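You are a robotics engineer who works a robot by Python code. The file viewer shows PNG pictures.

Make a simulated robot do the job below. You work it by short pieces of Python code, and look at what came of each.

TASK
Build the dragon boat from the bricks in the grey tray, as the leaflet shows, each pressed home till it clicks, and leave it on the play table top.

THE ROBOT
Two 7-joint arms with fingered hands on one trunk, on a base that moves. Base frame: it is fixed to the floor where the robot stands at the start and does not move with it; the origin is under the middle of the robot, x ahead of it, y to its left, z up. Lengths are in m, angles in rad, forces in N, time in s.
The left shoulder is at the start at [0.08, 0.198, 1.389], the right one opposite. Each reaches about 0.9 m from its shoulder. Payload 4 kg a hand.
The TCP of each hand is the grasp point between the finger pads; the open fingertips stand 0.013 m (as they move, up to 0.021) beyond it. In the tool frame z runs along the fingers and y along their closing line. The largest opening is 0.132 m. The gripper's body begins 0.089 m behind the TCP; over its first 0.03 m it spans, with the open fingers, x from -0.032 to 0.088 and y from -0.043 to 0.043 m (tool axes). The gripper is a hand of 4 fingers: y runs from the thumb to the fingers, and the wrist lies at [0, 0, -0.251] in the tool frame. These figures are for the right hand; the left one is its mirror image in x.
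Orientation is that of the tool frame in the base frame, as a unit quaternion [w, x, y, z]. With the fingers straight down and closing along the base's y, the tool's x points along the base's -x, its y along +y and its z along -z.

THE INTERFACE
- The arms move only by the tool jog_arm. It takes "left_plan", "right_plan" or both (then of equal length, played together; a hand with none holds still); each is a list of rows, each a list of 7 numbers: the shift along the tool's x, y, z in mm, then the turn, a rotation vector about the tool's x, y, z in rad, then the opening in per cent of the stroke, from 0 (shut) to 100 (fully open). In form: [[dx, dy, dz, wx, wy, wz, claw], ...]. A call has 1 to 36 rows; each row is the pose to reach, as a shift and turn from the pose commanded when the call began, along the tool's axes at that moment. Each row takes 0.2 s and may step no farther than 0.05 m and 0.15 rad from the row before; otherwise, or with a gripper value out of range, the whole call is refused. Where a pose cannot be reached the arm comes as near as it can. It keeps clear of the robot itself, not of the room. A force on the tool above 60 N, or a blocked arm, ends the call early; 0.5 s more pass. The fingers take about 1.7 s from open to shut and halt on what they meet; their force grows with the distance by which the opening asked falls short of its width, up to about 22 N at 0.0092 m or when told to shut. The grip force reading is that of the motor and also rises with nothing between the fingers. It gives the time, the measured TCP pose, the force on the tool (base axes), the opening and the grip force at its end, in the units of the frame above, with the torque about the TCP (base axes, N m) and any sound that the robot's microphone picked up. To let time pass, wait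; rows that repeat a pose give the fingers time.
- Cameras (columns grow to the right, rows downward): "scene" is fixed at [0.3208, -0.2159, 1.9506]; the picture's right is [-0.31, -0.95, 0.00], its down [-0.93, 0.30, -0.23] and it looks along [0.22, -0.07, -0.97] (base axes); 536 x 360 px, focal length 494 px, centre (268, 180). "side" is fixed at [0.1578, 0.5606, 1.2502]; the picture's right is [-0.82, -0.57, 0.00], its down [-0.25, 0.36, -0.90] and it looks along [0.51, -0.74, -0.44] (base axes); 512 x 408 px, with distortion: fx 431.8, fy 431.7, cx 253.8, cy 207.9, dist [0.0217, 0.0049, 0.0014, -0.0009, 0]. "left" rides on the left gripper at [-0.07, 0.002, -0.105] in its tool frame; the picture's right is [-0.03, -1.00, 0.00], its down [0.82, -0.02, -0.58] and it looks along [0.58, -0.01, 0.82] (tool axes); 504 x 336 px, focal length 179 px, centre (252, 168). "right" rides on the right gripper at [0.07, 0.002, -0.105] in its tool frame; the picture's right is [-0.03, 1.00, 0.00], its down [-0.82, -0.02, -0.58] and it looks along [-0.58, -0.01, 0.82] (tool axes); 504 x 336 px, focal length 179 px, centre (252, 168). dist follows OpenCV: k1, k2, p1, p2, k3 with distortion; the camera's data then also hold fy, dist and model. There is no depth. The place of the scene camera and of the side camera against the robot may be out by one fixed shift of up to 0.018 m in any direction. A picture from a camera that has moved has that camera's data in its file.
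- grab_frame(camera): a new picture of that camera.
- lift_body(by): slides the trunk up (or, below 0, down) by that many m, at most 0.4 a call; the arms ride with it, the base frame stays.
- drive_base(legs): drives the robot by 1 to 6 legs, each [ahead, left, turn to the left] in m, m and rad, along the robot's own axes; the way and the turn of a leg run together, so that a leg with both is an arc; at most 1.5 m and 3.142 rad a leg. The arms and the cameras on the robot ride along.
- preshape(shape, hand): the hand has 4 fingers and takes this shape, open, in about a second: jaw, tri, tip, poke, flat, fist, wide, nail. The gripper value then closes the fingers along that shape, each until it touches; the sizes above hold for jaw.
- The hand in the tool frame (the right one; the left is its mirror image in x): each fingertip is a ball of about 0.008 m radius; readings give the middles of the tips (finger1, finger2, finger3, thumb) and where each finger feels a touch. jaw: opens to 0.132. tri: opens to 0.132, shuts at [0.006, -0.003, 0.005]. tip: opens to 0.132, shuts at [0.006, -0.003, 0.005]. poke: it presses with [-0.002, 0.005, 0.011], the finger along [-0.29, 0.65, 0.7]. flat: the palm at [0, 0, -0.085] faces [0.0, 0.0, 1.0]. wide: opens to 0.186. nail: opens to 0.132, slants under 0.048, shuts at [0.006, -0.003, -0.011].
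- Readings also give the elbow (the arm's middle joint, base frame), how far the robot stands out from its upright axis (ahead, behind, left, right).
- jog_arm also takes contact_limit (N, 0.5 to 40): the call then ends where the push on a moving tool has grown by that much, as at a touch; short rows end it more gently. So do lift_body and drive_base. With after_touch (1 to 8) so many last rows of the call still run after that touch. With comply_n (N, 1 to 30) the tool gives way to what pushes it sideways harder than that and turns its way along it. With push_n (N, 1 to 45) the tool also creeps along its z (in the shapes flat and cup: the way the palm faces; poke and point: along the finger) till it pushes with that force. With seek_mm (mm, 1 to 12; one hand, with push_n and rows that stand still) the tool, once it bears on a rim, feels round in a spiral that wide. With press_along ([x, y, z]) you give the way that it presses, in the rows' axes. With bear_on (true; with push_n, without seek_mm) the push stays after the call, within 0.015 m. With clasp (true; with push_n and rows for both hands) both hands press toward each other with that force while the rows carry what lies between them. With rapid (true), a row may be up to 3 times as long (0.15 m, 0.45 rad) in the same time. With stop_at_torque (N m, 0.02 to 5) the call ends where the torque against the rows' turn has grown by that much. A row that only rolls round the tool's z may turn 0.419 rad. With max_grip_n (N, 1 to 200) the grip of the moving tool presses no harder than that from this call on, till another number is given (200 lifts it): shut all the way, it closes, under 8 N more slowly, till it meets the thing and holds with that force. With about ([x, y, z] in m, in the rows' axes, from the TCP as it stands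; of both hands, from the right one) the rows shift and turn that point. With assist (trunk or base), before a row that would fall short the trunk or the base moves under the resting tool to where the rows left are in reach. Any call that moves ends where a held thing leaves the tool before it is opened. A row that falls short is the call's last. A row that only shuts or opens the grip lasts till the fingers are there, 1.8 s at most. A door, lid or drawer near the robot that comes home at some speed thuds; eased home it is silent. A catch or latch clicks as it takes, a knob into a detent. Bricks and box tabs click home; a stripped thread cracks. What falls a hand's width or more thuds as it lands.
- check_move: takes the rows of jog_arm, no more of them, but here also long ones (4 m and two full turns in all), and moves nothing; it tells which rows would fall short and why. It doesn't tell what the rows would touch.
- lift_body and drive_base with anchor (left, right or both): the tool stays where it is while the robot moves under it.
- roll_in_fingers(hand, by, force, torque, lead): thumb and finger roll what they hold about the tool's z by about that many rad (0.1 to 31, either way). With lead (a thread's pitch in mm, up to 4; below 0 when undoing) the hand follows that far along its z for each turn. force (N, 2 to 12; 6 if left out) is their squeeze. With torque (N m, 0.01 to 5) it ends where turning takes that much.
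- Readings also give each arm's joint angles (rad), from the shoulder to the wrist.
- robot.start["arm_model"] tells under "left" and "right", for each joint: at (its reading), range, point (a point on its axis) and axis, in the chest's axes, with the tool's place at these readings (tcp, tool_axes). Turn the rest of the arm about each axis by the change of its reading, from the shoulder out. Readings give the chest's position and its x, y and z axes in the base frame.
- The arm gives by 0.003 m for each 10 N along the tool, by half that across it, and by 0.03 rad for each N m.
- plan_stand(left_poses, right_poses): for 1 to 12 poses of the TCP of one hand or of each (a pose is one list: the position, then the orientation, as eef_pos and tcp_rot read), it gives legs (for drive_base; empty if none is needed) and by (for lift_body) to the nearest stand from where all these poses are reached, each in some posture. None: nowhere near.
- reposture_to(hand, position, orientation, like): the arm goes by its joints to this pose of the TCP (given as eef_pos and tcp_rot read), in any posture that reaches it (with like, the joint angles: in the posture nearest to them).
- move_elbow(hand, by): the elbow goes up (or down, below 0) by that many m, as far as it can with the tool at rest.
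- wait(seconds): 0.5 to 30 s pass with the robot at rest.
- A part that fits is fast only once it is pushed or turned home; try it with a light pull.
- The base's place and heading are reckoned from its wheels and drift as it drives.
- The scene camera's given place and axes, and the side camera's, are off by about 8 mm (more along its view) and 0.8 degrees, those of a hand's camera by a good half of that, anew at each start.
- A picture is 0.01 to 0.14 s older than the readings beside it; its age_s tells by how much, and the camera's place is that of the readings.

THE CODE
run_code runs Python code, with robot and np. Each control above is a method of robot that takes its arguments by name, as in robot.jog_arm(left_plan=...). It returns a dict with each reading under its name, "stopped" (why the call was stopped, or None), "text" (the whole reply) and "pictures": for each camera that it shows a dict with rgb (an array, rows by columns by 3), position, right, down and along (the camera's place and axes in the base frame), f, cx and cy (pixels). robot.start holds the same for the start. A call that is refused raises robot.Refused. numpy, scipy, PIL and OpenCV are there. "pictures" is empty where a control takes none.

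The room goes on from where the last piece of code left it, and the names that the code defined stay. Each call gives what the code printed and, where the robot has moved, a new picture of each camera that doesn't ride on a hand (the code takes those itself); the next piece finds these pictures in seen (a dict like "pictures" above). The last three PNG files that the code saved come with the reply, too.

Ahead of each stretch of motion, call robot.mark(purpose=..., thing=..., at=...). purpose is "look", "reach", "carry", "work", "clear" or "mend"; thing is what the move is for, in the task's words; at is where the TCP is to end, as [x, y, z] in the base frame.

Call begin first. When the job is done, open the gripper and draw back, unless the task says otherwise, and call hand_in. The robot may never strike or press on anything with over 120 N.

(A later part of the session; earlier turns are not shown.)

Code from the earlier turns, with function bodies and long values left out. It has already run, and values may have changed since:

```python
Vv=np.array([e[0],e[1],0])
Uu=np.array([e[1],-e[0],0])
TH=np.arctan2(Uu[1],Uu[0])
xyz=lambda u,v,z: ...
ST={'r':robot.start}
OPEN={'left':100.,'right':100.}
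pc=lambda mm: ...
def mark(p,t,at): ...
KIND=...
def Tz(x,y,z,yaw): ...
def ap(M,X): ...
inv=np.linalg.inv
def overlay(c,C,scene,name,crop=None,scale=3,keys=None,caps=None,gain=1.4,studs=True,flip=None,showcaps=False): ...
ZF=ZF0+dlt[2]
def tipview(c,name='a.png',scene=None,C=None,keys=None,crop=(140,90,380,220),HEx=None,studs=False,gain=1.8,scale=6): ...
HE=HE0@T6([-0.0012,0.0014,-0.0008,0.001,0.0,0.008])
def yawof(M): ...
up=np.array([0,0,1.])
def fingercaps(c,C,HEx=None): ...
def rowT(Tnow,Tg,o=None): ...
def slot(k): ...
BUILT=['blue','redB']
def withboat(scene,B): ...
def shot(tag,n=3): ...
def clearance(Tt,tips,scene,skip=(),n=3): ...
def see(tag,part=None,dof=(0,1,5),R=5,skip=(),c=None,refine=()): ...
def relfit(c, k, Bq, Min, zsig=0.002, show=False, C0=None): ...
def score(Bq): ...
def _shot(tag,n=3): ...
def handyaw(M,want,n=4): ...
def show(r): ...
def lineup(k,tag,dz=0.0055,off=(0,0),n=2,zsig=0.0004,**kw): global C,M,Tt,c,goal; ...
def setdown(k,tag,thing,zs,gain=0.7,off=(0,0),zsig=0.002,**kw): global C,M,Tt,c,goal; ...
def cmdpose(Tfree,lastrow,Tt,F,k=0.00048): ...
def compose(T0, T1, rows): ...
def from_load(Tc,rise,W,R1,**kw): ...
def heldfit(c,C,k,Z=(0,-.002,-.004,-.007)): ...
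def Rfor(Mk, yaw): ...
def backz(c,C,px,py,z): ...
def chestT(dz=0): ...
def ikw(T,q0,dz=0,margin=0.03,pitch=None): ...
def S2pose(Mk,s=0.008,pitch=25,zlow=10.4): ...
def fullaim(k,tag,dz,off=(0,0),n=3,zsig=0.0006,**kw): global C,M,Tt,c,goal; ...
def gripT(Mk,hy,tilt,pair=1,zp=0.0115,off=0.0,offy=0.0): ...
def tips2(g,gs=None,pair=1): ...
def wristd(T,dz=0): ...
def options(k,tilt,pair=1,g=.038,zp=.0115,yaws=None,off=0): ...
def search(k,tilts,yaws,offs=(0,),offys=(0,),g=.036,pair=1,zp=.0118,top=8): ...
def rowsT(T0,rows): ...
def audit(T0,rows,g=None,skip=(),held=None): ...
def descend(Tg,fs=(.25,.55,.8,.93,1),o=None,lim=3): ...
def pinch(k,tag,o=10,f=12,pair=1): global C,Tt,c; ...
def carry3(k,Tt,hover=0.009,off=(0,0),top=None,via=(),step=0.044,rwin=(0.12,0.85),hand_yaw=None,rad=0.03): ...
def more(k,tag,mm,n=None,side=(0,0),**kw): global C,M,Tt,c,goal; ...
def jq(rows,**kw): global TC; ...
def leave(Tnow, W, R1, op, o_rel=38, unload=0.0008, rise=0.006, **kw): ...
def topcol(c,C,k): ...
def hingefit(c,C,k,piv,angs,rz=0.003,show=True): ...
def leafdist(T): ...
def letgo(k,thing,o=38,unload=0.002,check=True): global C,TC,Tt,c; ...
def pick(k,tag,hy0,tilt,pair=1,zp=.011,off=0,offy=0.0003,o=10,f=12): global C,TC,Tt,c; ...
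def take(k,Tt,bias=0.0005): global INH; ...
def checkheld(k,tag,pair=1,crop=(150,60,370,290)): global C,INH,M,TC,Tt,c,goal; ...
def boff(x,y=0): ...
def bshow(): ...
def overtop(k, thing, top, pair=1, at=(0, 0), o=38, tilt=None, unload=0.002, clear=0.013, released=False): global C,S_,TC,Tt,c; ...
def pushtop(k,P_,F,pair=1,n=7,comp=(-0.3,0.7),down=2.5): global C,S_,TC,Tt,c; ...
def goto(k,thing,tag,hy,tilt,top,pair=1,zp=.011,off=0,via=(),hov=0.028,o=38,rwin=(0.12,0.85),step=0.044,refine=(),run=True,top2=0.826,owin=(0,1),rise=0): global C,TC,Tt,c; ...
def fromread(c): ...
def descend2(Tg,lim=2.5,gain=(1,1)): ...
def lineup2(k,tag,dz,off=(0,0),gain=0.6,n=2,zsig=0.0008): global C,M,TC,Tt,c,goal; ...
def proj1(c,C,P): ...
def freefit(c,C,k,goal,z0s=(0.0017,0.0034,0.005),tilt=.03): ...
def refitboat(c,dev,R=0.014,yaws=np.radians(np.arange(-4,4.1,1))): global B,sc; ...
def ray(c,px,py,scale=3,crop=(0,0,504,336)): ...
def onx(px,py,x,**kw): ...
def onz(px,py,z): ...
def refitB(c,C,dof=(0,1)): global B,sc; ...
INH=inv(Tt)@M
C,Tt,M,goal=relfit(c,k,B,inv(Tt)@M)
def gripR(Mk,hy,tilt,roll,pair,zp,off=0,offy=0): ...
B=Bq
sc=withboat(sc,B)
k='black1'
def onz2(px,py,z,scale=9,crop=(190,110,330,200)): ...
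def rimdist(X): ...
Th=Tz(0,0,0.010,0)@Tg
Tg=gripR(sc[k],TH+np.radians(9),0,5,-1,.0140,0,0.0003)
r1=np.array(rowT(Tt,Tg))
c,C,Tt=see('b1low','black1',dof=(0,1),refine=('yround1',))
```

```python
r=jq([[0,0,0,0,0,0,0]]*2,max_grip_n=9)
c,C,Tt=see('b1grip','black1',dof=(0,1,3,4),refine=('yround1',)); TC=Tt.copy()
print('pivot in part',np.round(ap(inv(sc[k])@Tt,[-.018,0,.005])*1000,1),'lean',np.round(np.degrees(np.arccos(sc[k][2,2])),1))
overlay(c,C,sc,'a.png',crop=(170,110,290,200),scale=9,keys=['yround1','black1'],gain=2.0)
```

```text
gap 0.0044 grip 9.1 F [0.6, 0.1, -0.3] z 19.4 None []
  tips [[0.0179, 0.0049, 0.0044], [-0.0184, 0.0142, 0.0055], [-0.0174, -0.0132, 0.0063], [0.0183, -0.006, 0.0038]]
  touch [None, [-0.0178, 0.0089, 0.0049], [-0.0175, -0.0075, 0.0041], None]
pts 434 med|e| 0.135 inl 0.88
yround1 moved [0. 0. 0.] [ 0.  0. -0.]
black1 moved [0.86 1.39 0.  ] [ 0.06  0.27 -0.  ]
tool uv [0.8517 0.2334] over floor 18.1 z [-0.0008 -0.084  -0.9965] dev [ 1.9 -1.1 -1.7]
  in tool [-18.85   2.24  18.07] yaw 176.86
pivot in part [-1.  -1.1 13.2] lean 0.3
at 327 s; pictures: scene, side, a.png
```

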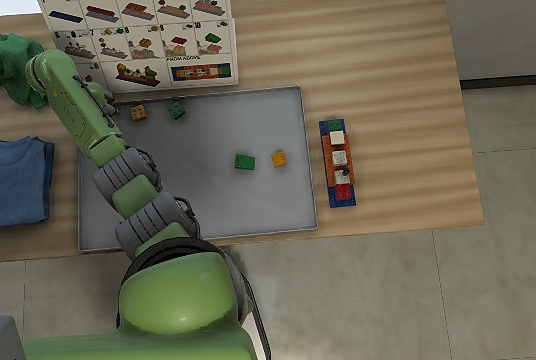

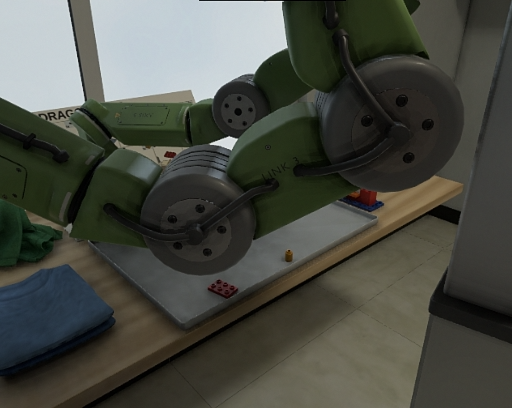

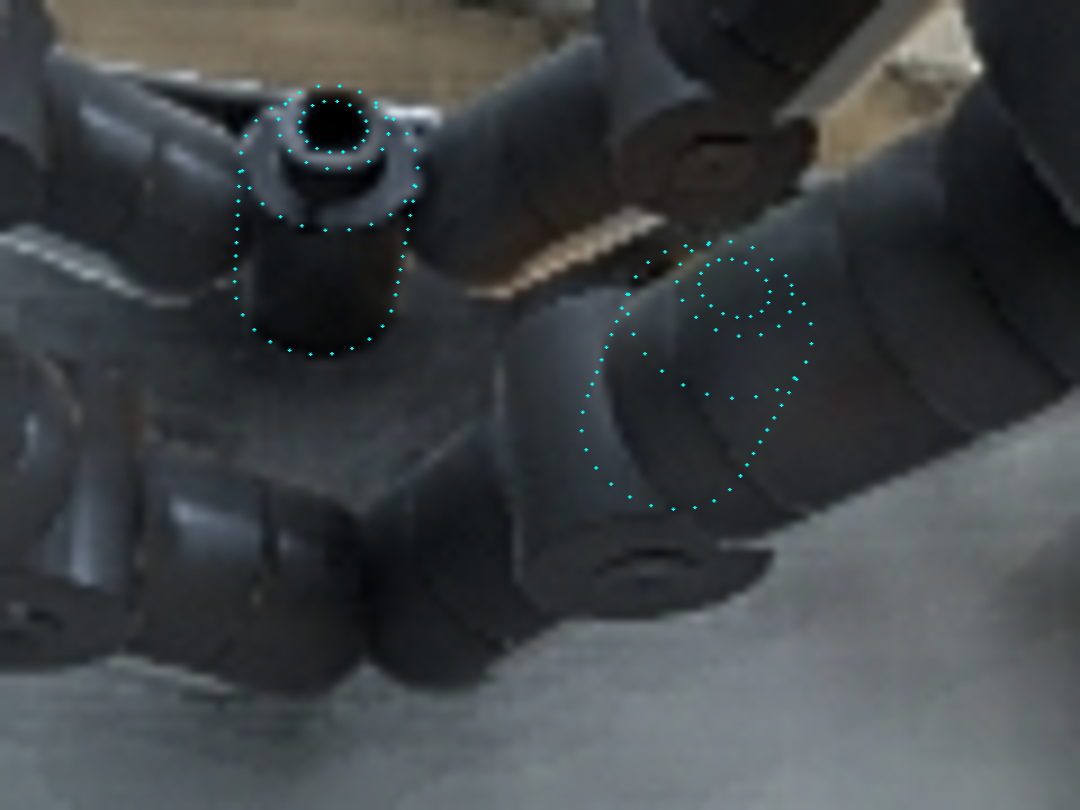

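```python
take(k,Tt)
T1=Tz(0,0,0.012,0)@Tt
rows0=[rowT(Tt,Tz(0,0,z,0)@Tt,0) for z in (0.004,0.012)]
rows1,Xg=carry3(k,T1,hover=0.011,hand_yaw=yawof(B)-np.radians(135),step=0.04,top=B[2,3]+0.0512+0.018+0.034,via=[xyz(0.76,-0.03,0)],rwin=(0.1,0.9))
rows=rows0+compose(Tt,T1,rows1)
Ts=rowsT(Tt,rows); print(len(rows),min(wristd(T) for T in Ts),min(leafdist(T) for T in Ts)); audit(Tt,rows,g=0.0)
print(np.round([(inv(B)@T@INH)[:3,3]*1000 for T in Ts[-7:]],1))
Tf=Tz(0,0,-0.011,0)@Ts[-1]; print(clearance(Tf,tips2(.021),sc),clearance(Tf,tips2(.013,0,-1),sc)); print(ikw(Tf,np.array([1.1,-.1,.6,1.3,2.3,2.4,2.1])))
```

```text
INH [-18.85   2.24  18.07]
top 0.864 hand yaw -135.4
under ['-', '-', '-', '-', 37, 39, 42, '-', '-', '-', '-', '-', '-', '-', '-', '-', '-', '-', '-', '-', '-', 49, 27, 19, 10, 7]
28 0.44541466214339714 23
28 rows; min wrist dist 0.445 clear [2.0, 7.1, 9.6, 16.5, '-', '-', '-', '-', '-', '-', '-', '-', '-', '-', '-', '-', '-', '-', '-', '-', '-', '-', '-', '-', '-', 22.6, 13.7, 10.7] ('rim', 2.0)
 every row is in reach
[[31.8 86.1 85.1]
 [23.3 60.7 85.1]
 [16.2 38.4 85.1]
 [10.9 19.9 83. ]
 [ 8.2  9.  74.3]
 [ 8.   8.  65.3]
 [ 8.   8.  62.2]]
[('tile', -0.5), ('white2', 2.8), ('brown', 4.0)] [('white2', 2.1), ('tile', 3.7), ('brown', 7.6)]
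(array([0.91  , 0.0522, 0.6226, 1.1738, 2.1538, 2.5101, 2.2395]), np.float64(5.381397784530544e-07))
at 327 s; pictures: scene, side
```

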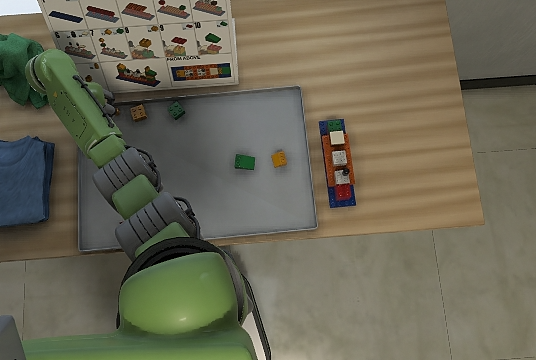

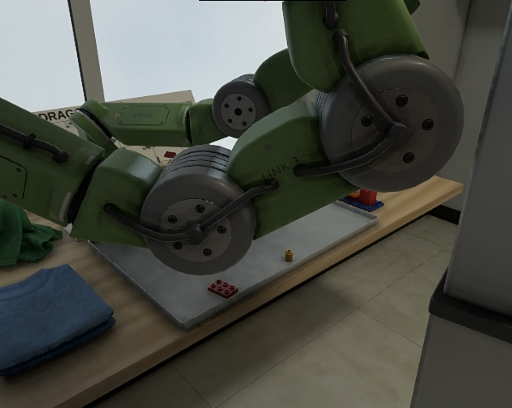

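```python
rows1,Xg=carry3(k,T1,hover=0.011,hand_yaw=yawof(B)-np.radians(124),step=0.042,top=B[2,3]+0.0512+0.018+0.032,via=[xyz(0.76,-0.03,0)],rwin=(0.1,0.9))
rows=rows0+compose(Tt,T1,rows1)
Ts=rowsT(Tt,rows); audit(Tt,rows,g=0.0)
Tf=Tz(0,0,-0.011,0)@Ts[-1]; print(clearance(Tf,tips2(.021),sc),clearance(Tf,tips2(.013,0,-1),sc))
mark('carry','black round brick',Xg); r=jq(rows); print(r['right_joint angles'])
e=checkheld(k,'b1over',pair=-1,crop=(170,90,330,220)); bshow()
```

```text
top 0.862 hand yaw -124.4
under ['-', '-', '-', 34, 37, 40, 42, '-', 48, '-', '-', '-', '-', '-', '-', '-', '-', '-', '-', '-', 27, 20, 10, 7]
26 rows; min wrist dist 0.444 clear [2.0, 7.1, 10.0, 18.0, '-', '-', '-', '-', '-', '-', '-', '-', '-', '-', '-', '-', '-', '-', '-', '-', '-', '-', '-', 24.2, 14.2, 10.7] ('rim', 2.0)
 every row is in reach
[('tile', 1.5), ('white2', 3.8), ('brown', 5.1)] [('white2', 2.7), ('tile', 3.3), ('brown', 6.9)]
gap 0.0048 grip 8.9 F [0.2, 0.2, -0.2] z 77.6 None []
  tips [[0.0179, 0.0049, 0.0044], [-0.0184, 0.0142, 0.0055], [-0.0178, -0.0122, 0.0052], [0.0183, -0.006, 0.0038]]
  touch [None, [-0.0178, 0.009, 0.0053], [-0.0178, -0.0069, 0.0044], None]
[0.906, 0.129, 0.417, 1.396, 1.951, 2.735, 1.854]
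b1over tool in boat [16.74 22.83 81.24] dev [-0.5 -2.1 -0.2] {'blue': (326, 0.19), 'redA': (55, 0.23), 'orangeR': (15, 0.13), 'orangeL': (144, 0.25), 'green2': (220, 0.16), 'white1': (5, 0.14), 'white2': (59, 0.4), 'brown': (40, 0.1), 'black2': (33, 0.25), 'tile': (20, 0.09), 'black1': (56, 0.26)}
   slip [ 0.05 -0.2  -0.1 ] [-0.12  0.05 -0.02]
   vs goal [ 1.67 -0.44 11.72] [-0.01  0.38  0.  ]
   in boat axes: off [-1.22 -1.22 11.72] turn [ 0.33 -0.18  0.  ]
at 333 s; pictures: scene, side, a.png
```

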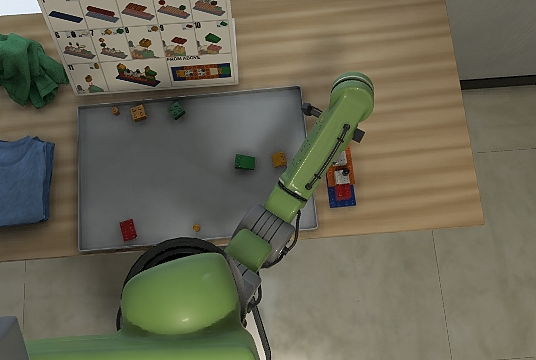

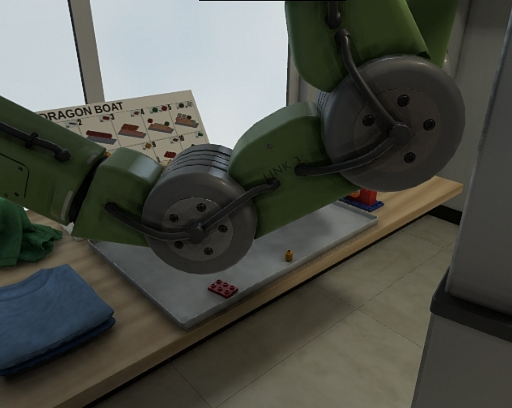

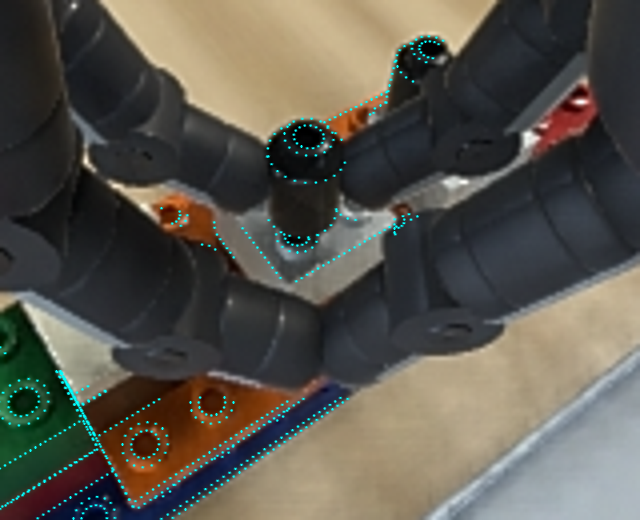

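```python
INH=inv(Tt)@M; v=INH[:3,3]-HE[:3,3]; INH[:3,3]-=v/v[2]*0.0006; M=Tt@INH; print(np.round(INH[:3,3]*1000,2)); bshow()
d_,w_=lineup2(k,'b1line',0.0058,gain=0.7,zsig=0.0004,n=3)
p=proj1(c,C,goal[:3,3]+up*0.008); x0,y0=int(p[0]-45),int(p[1]-35); crop=(x0,y0,x0+90,y0+70)
s0={j:B@slot(j) for j in BUILT}
tipview(c,'a.png',scene={**s0,k:M},C=C,keys=[k,'white2'],crop=crop,scale=12,gain=2.0,studs=True)
```

```text
[-18.49   2.05  17.59]
   in boat axes: off [-0.95 -0.89 12.32] turn [ 0.33 -0.18  0.  ]
move in boat [0.66 0.63 0.  ] 6.52
gap 0.0048 grip 9.2 F [-0.2, -0.1, -0.1] z 70.8 None []
  tips [[0.0179, 0.0049, 0.0044], [-0.0184, 0.0142, 0.0055], [-0.0178, -0.0122, 0.0052], [0.0183, -0.006, 0.0038]]
  touch [None, [-0.0183, 0.0085, 0.0051], [-0.0178, -0.0077, 0.0038], None]
b1line tool in boat [17.79 23.12 74.63] dev [ 0.1 -2.1  0.7] {'blue': (316, 0.18), 'redA': (57, 0.21), 'orangeR': (42, 0.23), 'orangeL': (126, 0.26), 'green2': (194, 0.14), 'white1': (10, 0.28), 'white2': (56, 0.28), 'brown': (27, 0.15), 'black2': (41, 0.22), 'tile': (14, 0.42), 'black1': (56, 0.27)}
   slip [ 0.01  0.16 -0.04] [-0.02 -0.03 -0.  ]
   vs goal [0.5  0.55 5.69] [-0.05  0.29  0.  ]
   in boat axes: off [ 0.22 -0.71  5.69] turn [ 0.27 -0.1   0.  ]
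at 334 s; pictures: scene, side, a.png
```

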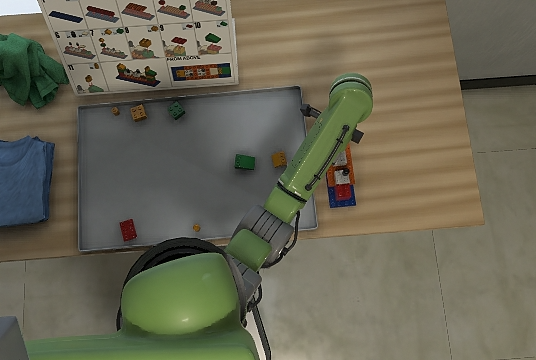

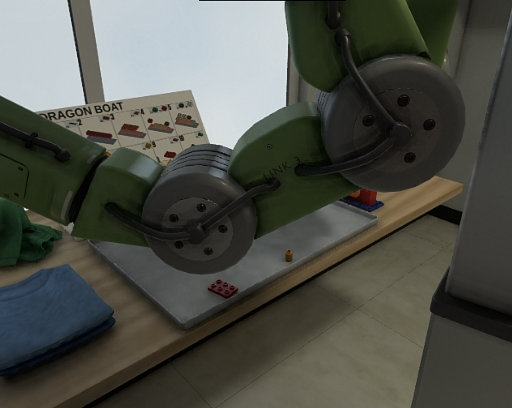

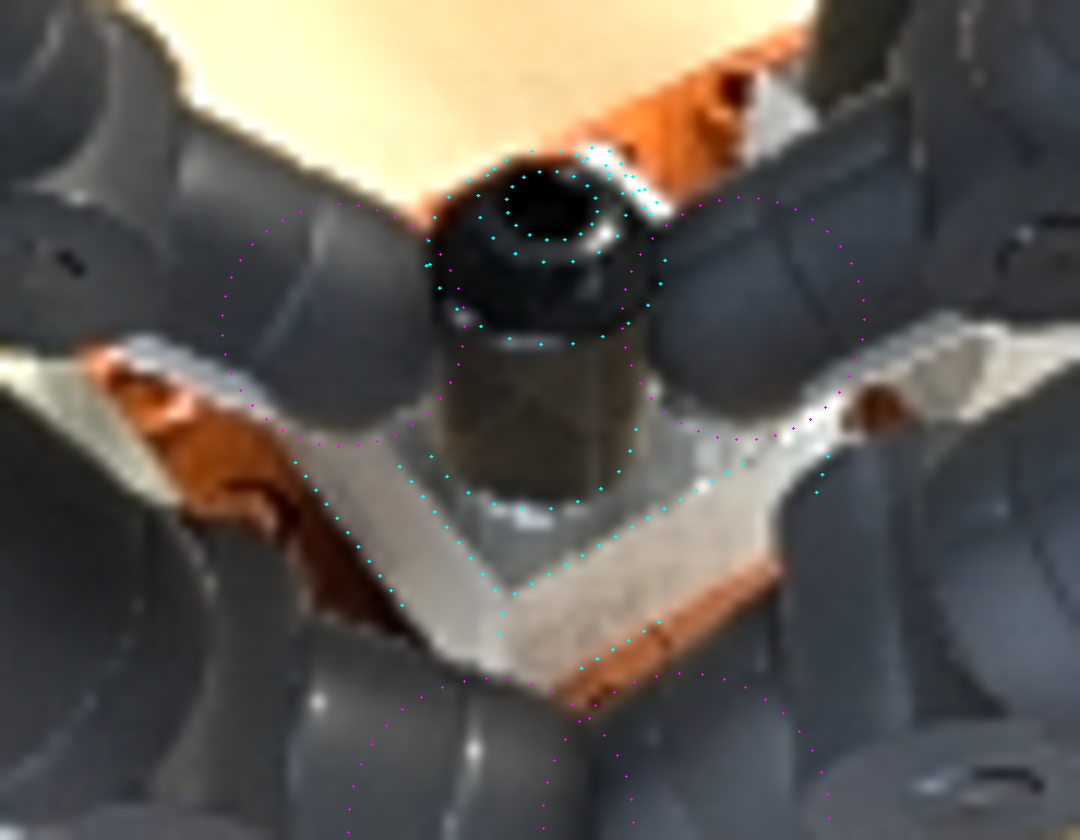

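```python
mark('work','black round brick',Tt[:3,3]-up*0.0057)
d=Tt[:3,:3].T@(-up); s_=Tt[:3,:3].T@(-0.15*B[:3,0]+0.5*B[:3,1])
r=jq([list(d*z+s_)+[0,0,0,0] for z in (0.6,1.6,2.8,4.2,5.6)])
c=shot('b1dn'); C,Tt,M,goal=relfit(c,k,B,INH,zsig=0.001); bshow(); Ms=freefit(c,C,k,goal,z0s=(0,0.0017,0.0034))
tipview(c,'a.png',scene={**s0,k:goal},C=C,keys=[k,'white2'],crop=crop,scale=12,gain=2.0,studs=True)
```

```text
gap 0.0049 grip 9.2 F [0.0, -0.1, 4.1] z 66.1 None []
  tips [[0.0179, 0.0049, 0.0044], [-0.0184, 0.0142, 0.0055], [-0.018, -0.0115, 0.0039], [0.0183, -0.006, 0.0038]]
  touch [None, [-0.0178, 0.0091, 0.0053], [-0.0181, -0.007, 0.0035], None]
b1dn tool in boat [18.26 23.75 70.  ] dev [ 0.1 -2.1  0.7] {'blue': (311, 0.18), 'redA': (59, 0.18), 'orangeR': (59, 0.29), 'orangeL': (112, 0.3), 'green2': (185, 0.15), 'white1': (12, 0.35), 'white2': (88, 0.21), 'brown': (17, 0.54), 'black2': (47, 0.23), 'tile': (8, 0.68), 'black1': (48, 0.22)}
   slip [ 0.35  0.19 -0.06] [ 0.   -0.01  0.01]
   vs goal [0.11 0.7  1.09] [ 0.11  0.11 -0.  ]
   in boat axes: off [ 0.55 -0.45  1.09] turn [ 0.04 -0.15 -0.  ]
0 [ 0.08 -1.08  0.05] [ 0.14 -0.17 -0.  ] [(47, 0.17)]
0.0017 [ 0.72 -0.1   1.66] [-0.07  0.12  0.  ] [(50, 0.24)]
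0.0034 [1.35 1.24 3.27] [0.46 0.77 0.  ] [(56, 0.27)]
at 336 s; pictures: scene, side, a.png
```

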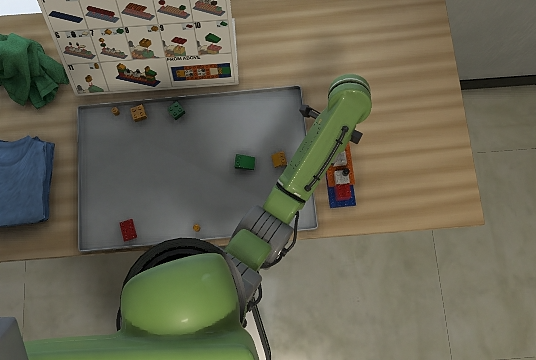

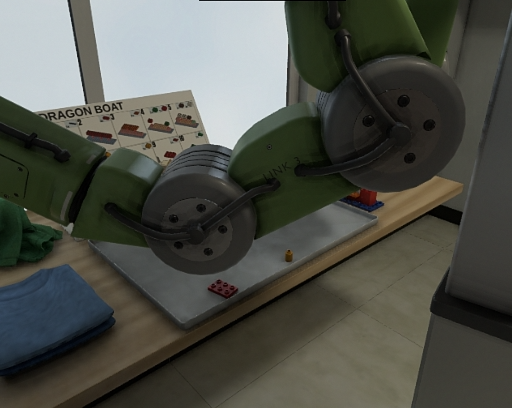

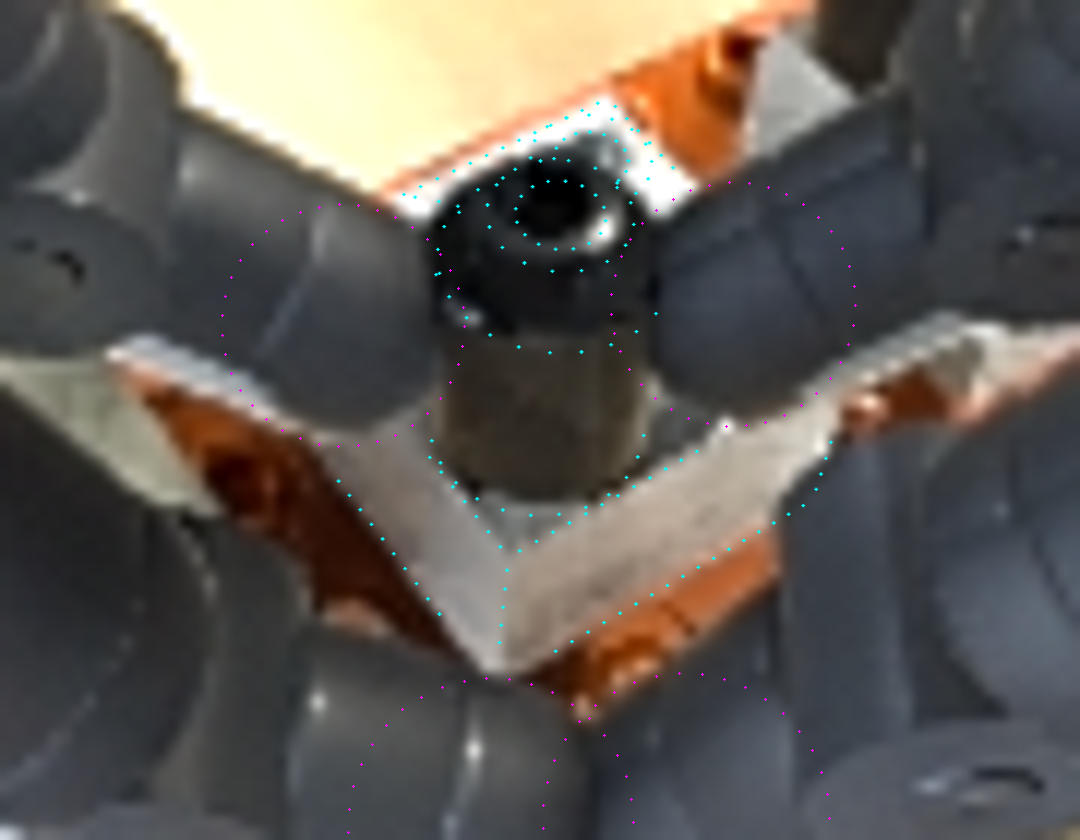

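```python
r=jq([list(d*z)+[0,0,0,0] for z in (1.3,2.6,3.9)])
c=shot('b1dn2'); C,Tt,M,goal=relfit(c,k,B,INH,zsig=0.002); bshow()
```

```text
gap 0.0052 grip 8.8 F [-0.5, 1.4, 7.0] z 63.9 None ['heard: click']
  tips [[0.0179, 0.0049, 0.0044], [-0.018, 0.013, 0.0046], [-0.0182, -0.0132, 0.0041], [0.0183, -0.006, 0.0038]]
  touch [None, [-0.0179, 0.0073, 0.0048], [-0.0179, -0.0074, 0.0039], None]
b1dn2 tool in boat [18.49 23.55 68.01] dev [ 0.5 -2.1  0.4] {'blue': (302, 0.16), 'redA': (60, 0.25), 'orangeR': (61, 0.16), 'orangeL': (117, 0.28), 'green2': (178, 0.16), 'white1': (13, 0.38), 'white2': (92, 0.19), 'brown': (16, 0.3), 'black2': (50, 0.21), 'tile': (8, 0.72), 'black1': (43, 0.28)}
   slip [ 1.4  -0.74 -0.48] [ 0.06 -0.01  0.  ]
   vs goal [ 1.22  0.07 -1.32] [ 0.22  0.13 -0.  ]
   in boat axes: off [-0.55 -1.09 -1.32] turn [-0.   -0.25 -0.  ]
at 336 s; pictures: scene, side
```

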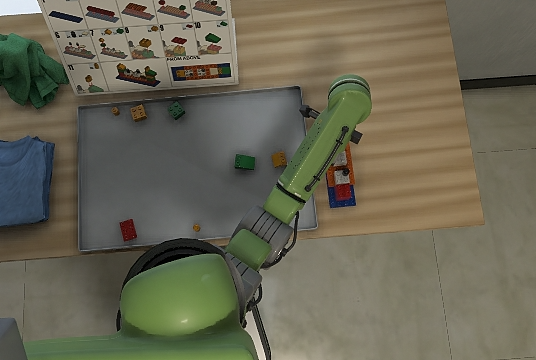

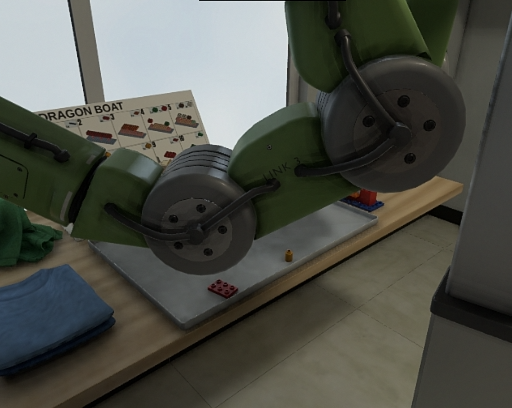

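```python
BUILT.append('black1'); sc=withboat(sc,B)
print(clearance(Tz(0,0,0.001,0)@Tt,tips2(.020),sc,skip=('black1',)))
S_=letgo('black1','black round brick',o=20,unload=0.001)
k='green1'; qn=np.array(ST['r']['right_joint angles'])
search(k,(0,-5,5),(33,-57),pair=-1,g=.038,top=6)
for kk,zp in (('green1',.0115),('yslope',.008)):
    for tilt in (-10,0,10):
        T=gripT(B@slot(kk),yawof(B),tilt,-1,zp); q,e=ikw(Tz(0,0,.02,0)@T,np.array([1.1,-.1,.6,1.3,2.3,2.4,0.])); print(kk,tilt,np.round(q,2),round(e,3),round(wristd(Tz(0,0,.02,0)@T),3),clearance(T,tips2(.038),sc,n=2))
```

```text
[('tile', 1.1), ('white2', 2.9), ('brown', 4.7)]
gap 0.0185 grip 0.0 F [0.3, -0.3, -0.3] z 64.0 None []
  tips [[0.0181, 0.0168, 0.006], [-0.0189, 0.0183, 0.0042], [-0.0181, -0.0181, 0.0049], [0.0185, -0.0164, 0.0046]]
  touch None
black1_free tool in boat [18.69 23.6  68.73] dev [ 0.5 -2.3  0.1] {'blue': (327, 0.2), 'redA': (60, 0.23), 'orangeR': (99, 0.27), 'orangeL': (194, 0.25), 'green2': (178, 0.18), 'white1': (20, 0.24), 'white2': (126, 0.21), 'brown': (10, 0.7), 'black2': (58, 0.2), 'tile': (16, 0.67), 'black1': (74, 0.22)}
   black1 vs slot [-0.14  0.07 -0.01] [0.24 0.48 0.08]
(7.9, 33, 5, 0, 0, ('rim', 7.9), ('rim', 10.5))
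(7.3, 33, 0, 0, 0, ('rim', 7.3), ('rim', 9.8))
(6.7, 33, -5, 0, 0, ('rim', 6.7), ('rim', 9.0))
(0.1, -57, 5, 0, 0, ('rim', 0.1), ('rim', 3.9))
(-0.2, -57, 0, 0, 0, ('rim', -0.2), ('rim', 3.5))
(-0.5, -57, -5, 0, 0, ('rim', -0.5), ('rim', 3.1))
green1 -10 [ 1.07 -0.32  1.01  1.17  1.94  2.59 -0.39] 0.0 0.44 [('red22', 7.6), ('white1', 12.0)]
green1 0 [ 1.17 -0.34  0.85  1.42  2.16  2.5  -0.37] 0.0 0.416 [('red22', 7.6), ('white1', 12.0)]
green1 10 [ 1.28 -0.35  0.72  1.59  2.41  2.38 -0.33] 0.0 0.4 [('red22', 7.6), ('white1', 12.0)]
yslope -10 [ 1.07 -0.36  1.11  1.12  1.91  2.62 -0.42] 0.0 0.433 [('red22', 19.1), ('white1', 20.2)]
yslope 0 [ 1.17 -0.37  0.94  1.38  2.12  2.55 -0.41] 0.0 0.408 [('red22', 19.1), ('white1', 20.2)]
yslope 10 [ 1.28 -0.37  0.78  1.58  2.36  2.44 -0.38] 0.0 0.391 [('red22', 19.1), ('white1', 20.2)]
at 338 s; pictures: scene, side
```

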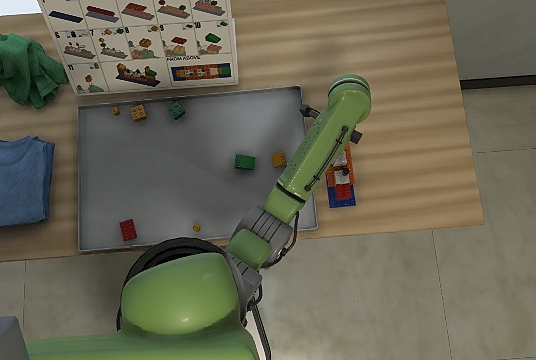

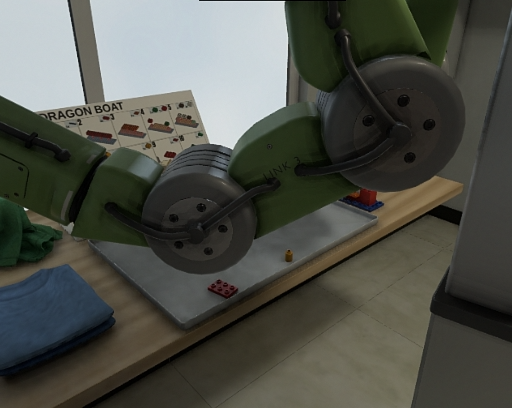

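```python
hy=handyaw(sc[k],TH+np.radians(33))
rows=goto(k,'green brick','g1hov',hy,0,0.872,pair=-1,zp=.0115,via=[xyz(0.77,-0.12,0.868)],hov=0.026,o=38,rwin=(0.12,0.92),top2=0.845,owin=(0.2,0.9),run=False)
```

```text
28 rows; min wrist dist 0.458 clear [1.2, 1.2, 4.5, 12.3, 23.2, '-', '-', '-', '-', '-', '-', '-', '-', '-', '-', '-', '-', '-', '-', '-', '-', '-', '-', '-', '-', 18.0, 13.7, 12.4] ('black1', 1.2)
 every row is in reach
leaflet 44 31
at 338 s; pictures: scene, side
```

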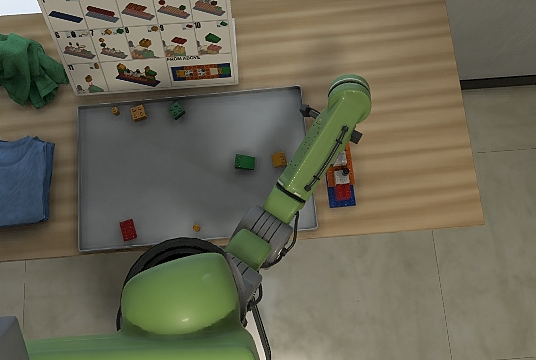

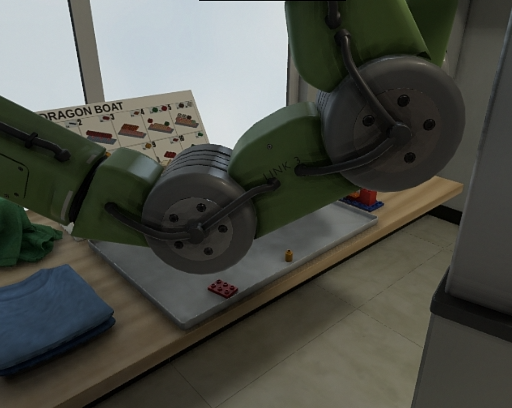

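```python
r=goto(k,'green brick','g1hov',hy,0,0.872,pair=-1,zp=.0115,via=[xyz(0.77,-0.12,0.868)],hov=0.026,o=38,rwin=(0.12,0.92),top2=0.845,owin=(0.2,0.9))
print(r['right_joint angles'])
```

```text
28 rows; min wrist dist 0.458 clear [1.2, 1.2, 4.5, 12.3, 23.2, '-', '-', '-', '-', '-', '-', '-', '-', '-', '-', '-', '-', '-', '-', '-', '-', '-', '-', '-', '-', 18.0, 13.7, 12.4] ('black1', 1.2)
 every row is in reach
leaflet 44 31
gap 0.0346 grip 0.1 F [-0.1, 0.3, 0.0] z 41.7 None []
  tips [[0.0186, 0.0262, 0.006], [-0.0175, 0.0261, 0.0063], [-0.0187, -0.0258, 0.0057], [0.0184, -0.0254, 0.0057]]
  touch None
pts 212 med|e| 0.162 inl 0.94
green1 moved [0.02 0.02 0.  ] [0.  0.  0.1]
tool uv [0.8295 0.0439] over floor 40.1 z [-0.0051  0.0004 -1.    ] dev [ 2.3  1.1 -1.5]
  in tool [-16.52  -1.92  40.06] yaw -90.21
[0.023, 0.161, 0.543, 1.056, 2.365, 2.199, 0.4]
at 344 s; pictures: scene, side, a.png
```

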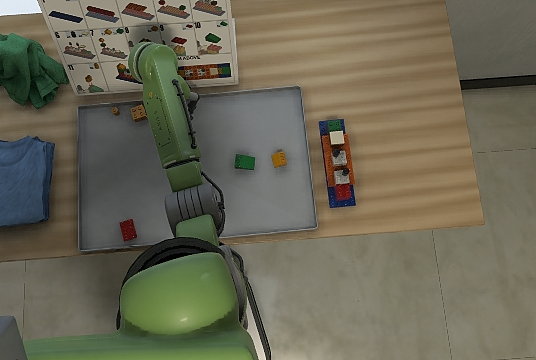

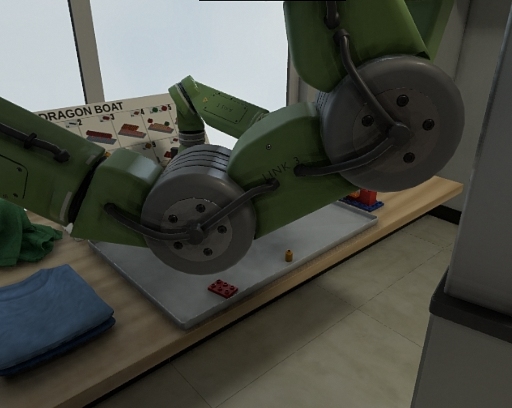

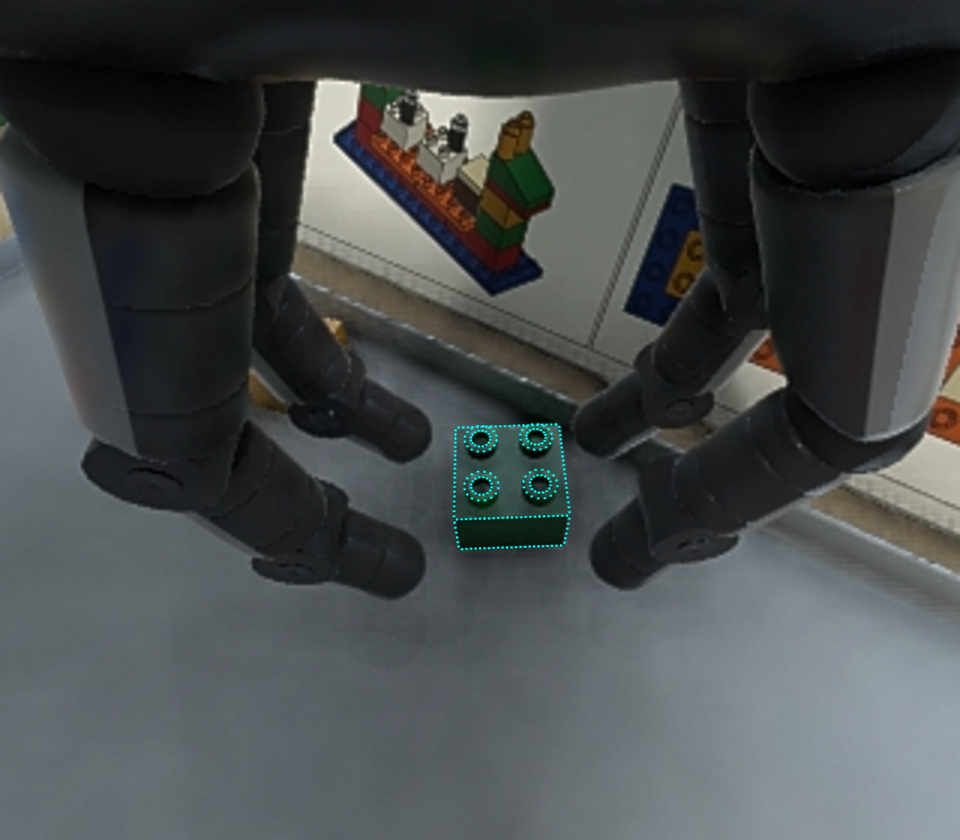

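```python
def pick2(k,tag,hy0,tilt,pair=1,zp=.011,off=0,offy=0.0003,o=10,f=12,oo=None,gain=(0.85,0.85)):
    global c,C,Tt,TC
    M=sc[k]; hy=handyaw(M,hy0) if KIND[k][0]!='round' else hy0; Tg=gripT(M,hy,tilt,pair,zp,off,offy)
    if oo: OPEN['right']=pc(oo)
    print(clearance(Tg,tips2(OPEN['right']*.00132),sc,skip=(k,),n=3))
    r=descend2(Tg,lim=3,gain=gain)
    c,C,Tt=see(tag+'low',k); TC=Tt.copy(); e=ap(inv(Tg),ap(Tt,[.018*pair,0,.005]))-np.array([.018*pair,0,.005]); print('pivot error in tool',np.round(e*1000,1))
    if not r['stopped'] and np.abs(e[:2]).max()<0.0016:
        r=pinch(k,tag,o,f,pair); TC=Tt.copy()
    overlay(c,C,sc,'a.png',crop=(150,80,370,260),scale=4,caps=fingercaps(c,C)); return r
r=pick2(k,'g1grip',hy,0,pair=-1,zp=.0112,oo=39)
```

```text
[('rim', 7.0), ('yellow', 33.9), ('yround1', 104.7)]
gap 0.0365 grip 0.1 F [-0.2, -0.7, 0.6] z 17.3 None []
  tips [[0.0177, 0.0267, 0.0063], [-0.0179, 0.0263, 0.0061], [-0.0185, -0.0273, 0.0055], [0.0186, -0.027, 0.0059]]
  touch None
pts 234 med|e| 0.166 inl 0.94
green1 moved [-0.04 -0.11  0.  ] [0.   0.   0.01]
tool uv [0.8295 0.0414] over floor 17.1 z [-0.0004 -0.003  -1.    ] dev [ 1.6  0.3 -1.2]
  in tool [-17.62   0.24  17.05] yaw -89.77
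pivot error in tool [-0.3 -0.5 -0.8]
gap 0.0222 grip 11.5 F [0.3, -0.1, -0.2] z 18.0 None []
  tips [[0.0182, 0.003, -0.0015], [-0.0178, 0.0215, 0.0051], [-0.0173, -0.0205, 0.0054], [0.018, -0.0096, 0.0014]]
  touch [None, [-0.0181, 0.0161, 0.0051], [-0.0181, -0.0159, 0.0056], None]
pts 209 med|e| 0.160 inl 0.89
green1 moved [ 0.01 -0.02  0.02] [-0.11  0.19  0.06]
tool uv [0.8299 0.0416] over floor 14.9 z [ 0.003  -0.0031 -1.    ] dev [ 2.9  0.1 -3.3]
  in tool [-17.09   0.22  14.87] yaw -89.75
pivot in part [0.1 0.9 9.9]
at 352 s; pictures: scene, side, a.png
```

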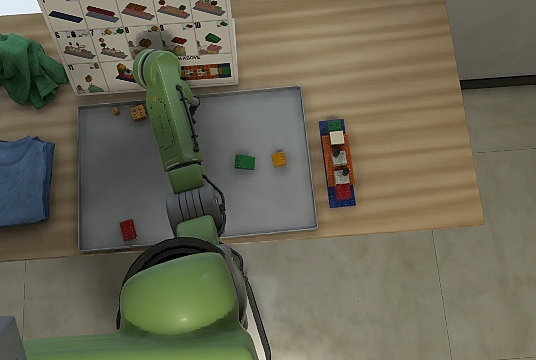

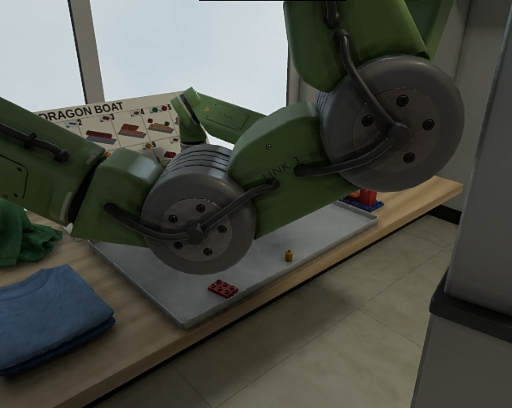

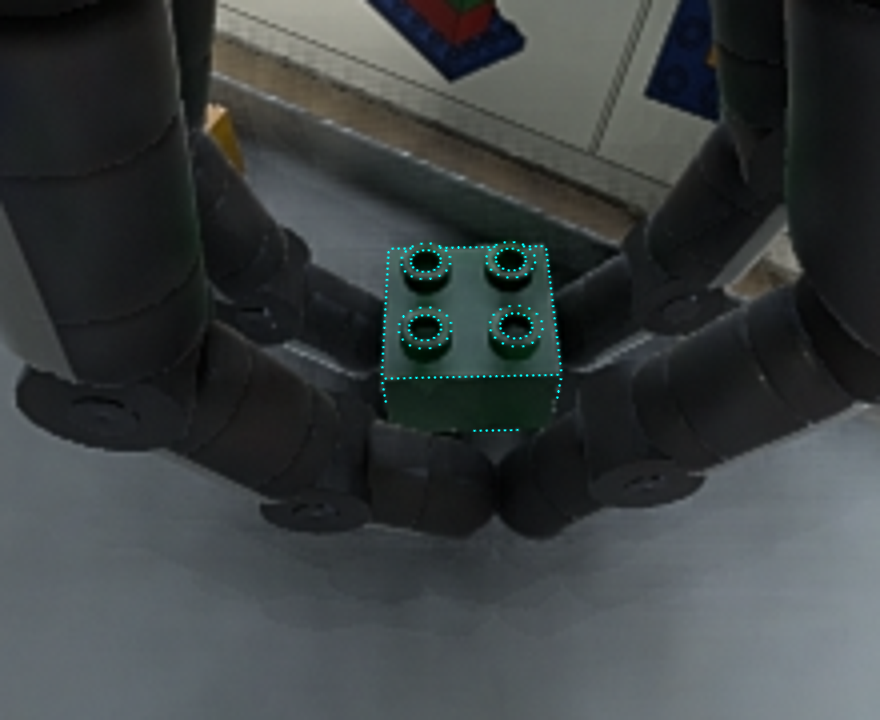

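```python
take(k,Tt); v=INH[:3,3]-HE[:3,3]; INH[:3,3]+=v/v[2]*0.0008; print(np.round(INH[:3,3]*1000,2))
rows,Xg=carry3(k,Tt,hover=0.011,step=0.042,top=B[2,3]+0.0448+0.016+0.03,via=[xyz(0.73,-0.09,0),xyz(0.60,-0.25,0)],rwin=(0.12,0.8))
audit(Tt,rows,g=0.028); Ts=rowsT(Tt,rows); print(min(leafdist(T) for T in Ts))
print(np.round([(inv(B)@T@INH)[:3,3]*1000 for T in Ts[-8:]],1))
```

```text
INH [-17.11   0.22  14.9 ]
[-17.67   0.21  15.7 ]
top 0.852 hand yaw -0.1
under ['-', '-', '-', '-', '-', '-', '-', 48, 48, 48, '-', '-', 39, 18, 7, 0]
16 rows; min wrist dist 0.374 clear [10.8, 22.7, '-', '-', '-', '-', '-', '-', '-', '-', '-', '-', 23.3, 22.4, 17.7, 11.9] ('rim', 10.8)
 every row is in reach
33
[[ 19.1 177.6  75.1]
 [ -6.4 144.6  75.1]
 [-31.8 111.5  75.1]
 [-53.2  76.3  75.1]
 [-66.1  41.2  75.1]
 [-75.6  13.1  73.7]
 [-80.    0.1  62.4]
 [-80.   -0.   55.8]]
at 354 s; pictures: scene, side
```

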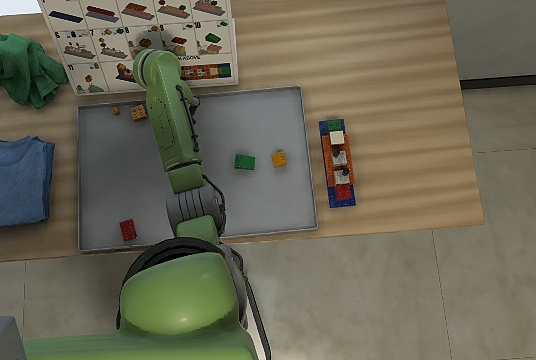

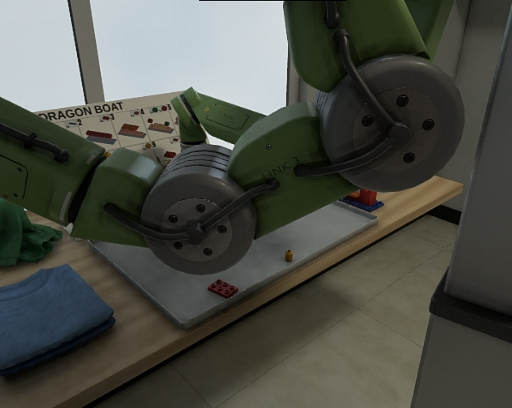

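```python
rows,Xg=carry3(k,Tt,hover=0.012,off=(-0.0015,0),step=0.042,top=B[2,3]+0.0448+0.016+0.03,via=[xyz(0.735,-0.09,0),xyz(0.60,-0.255,0)],rwin=(0.12,0.8))
audit(Tt,rows,g=0.028)
mark('carry','green brick',Xg); r=jq(rows); print(r['right_joint angles'])
e=checkheld(k,'g1over',pair=-1,crop=(150,40,360,230)); bshow()
```

```text
top 0.852 hand yaw -0.1
under ['-', '-', '-', '-', '-', '-', '-', 48, 48, 48, '-', '-', 39, 18, 8, 1]
16 rows; min wrist dist 0.377 clear [10.8, 22.7, '-', '-', '-', '-', '-', '-', '-', '-', '-', '-', 23.3, 23.2, 18.4, 12.4] ('rim', 10.8)
 every row is in reach
gap 0.0222 grip 12.8 F [-0.3, 0.3, 0.1] z 71.5 None []
  tips [[0.0182, 0.003, -0.0015], [-0.0178, 0.0215, 0.0051], [-0.0173, -0.0205, 0.0054], [0.018, -0.0096, 0.0014]]
  touch [None, [-0.0184, 0.0157, 0.0056], [-0.0181, -0.0159, 0.0058], None]
[1.183, -0.384, 0.92, 1.356, 2.215, 2.424, -0.328]
g1over tool in boat [-101.5    -2.69   74.84] dev [ 1.  -1.6 -0.5] {'blue': (125, 0.24), 'orangeR': (49, 0.22), 'orangeL': (48, 0.2), 'green2': (10, 0.19), 'white1': (39, 0.36), 'white2': (61, 0.31), 'brown': (14, 0.15), 'black2': (66, 0.32), 'tile': (51, 0.19), 'black1': (73, 0.36), 'green1': (228, 0.16)}
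   slip [-0.09 -0.39  0.67] [ 0.07  0.1  -0.06]
   vs goal [ 2.4  -4.2  15.05] [ 0.08  0.15 -0.17]
   in boat axes: off [-4.2  -2.4  15.05] turn [ 0.15 -0.08 -0.17]
at 361 s; pictures: scene, side, a.png
```

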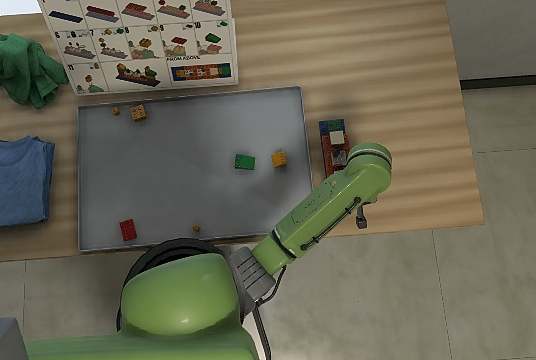

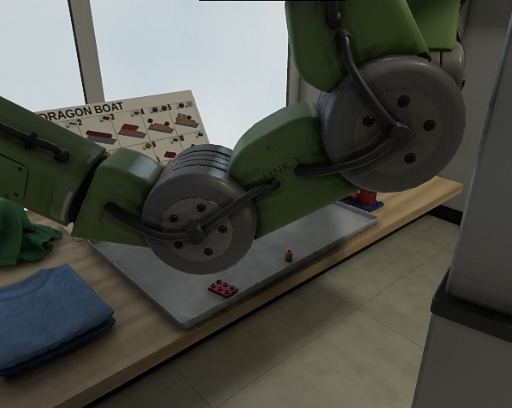

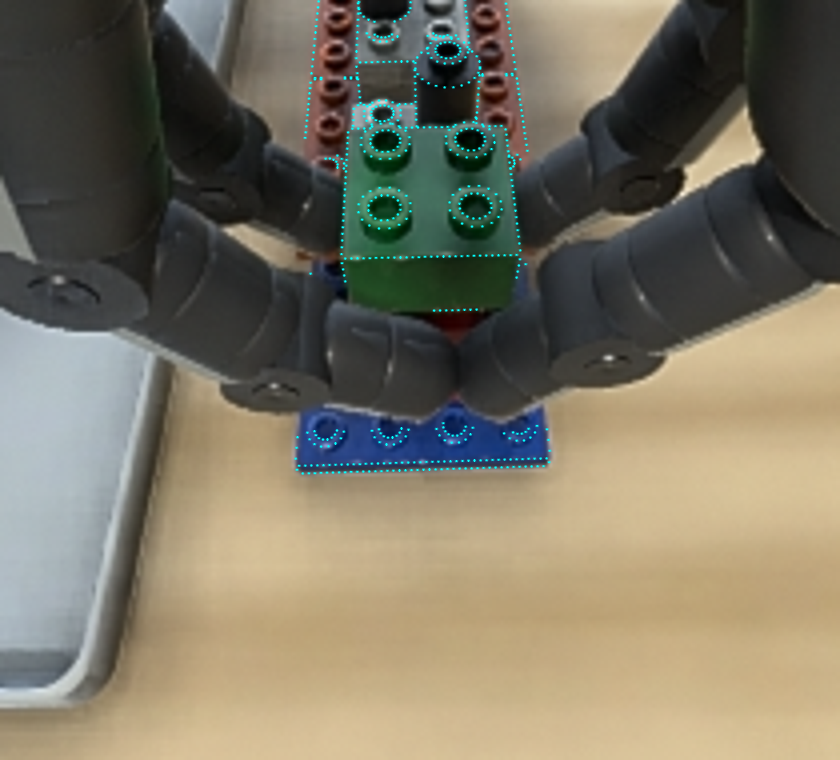

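```python
INH=inv(Tt)@M
d_,w_=lineup2(k,'g1line',0.0058,off=(-0.0009,0),gain=0.8,zsig=0.001,n=3)
overlay(c,C,{**sc,k:M},'a.png',crop=(180,50,330,220),scale=5)
```

```text
move in boat [ 2.64  1.88 -0.  ] 9.25
gap 0.0222 grip 11.9 F [0.0, -0.1, 0.7] z 62.1 None []
  tips [[0.0182, 0.003, -0.0015], [-0.0178, 0.0215, 0.0051], [-0.0173, -0.0205, 0.0054], [0.018, -0.0096, 0.0014]]
  touch [None, [-0.0193, 0.0171, 0.0049], [-0.0174, -0.0152, 0.0053], None]
g1line tool in boat [-98.08  -0.74  65.56] dev [ 1.4 -1.9 -0.2] {'blue': (133, 0.21), 'orangeR': (124, 0.3), 'orangeL': (49, 0.15), 'green2': (10, 0.13), 'white1': (52, 0.33), 'white2': (102, 0.37), 'brown': (16, 0.06), 'black2': (73, 0.3), 'tile': (55, 0.17), 'black1': (76, 0.4), 'green1': (222, 0.14)}
   slip [ 0.   -0.11  0.12] [-0.    0.08 -0.03]
   vs goal [ 0.44 -0.92  5.85] [-0.07  0.26 -0.2 ]
   in boat axes: off [-0.92 -0.44  5.85] turn [ 0.26  0.07 -0.2 ]
at 365 s; pictures: scene, side, a.png
```

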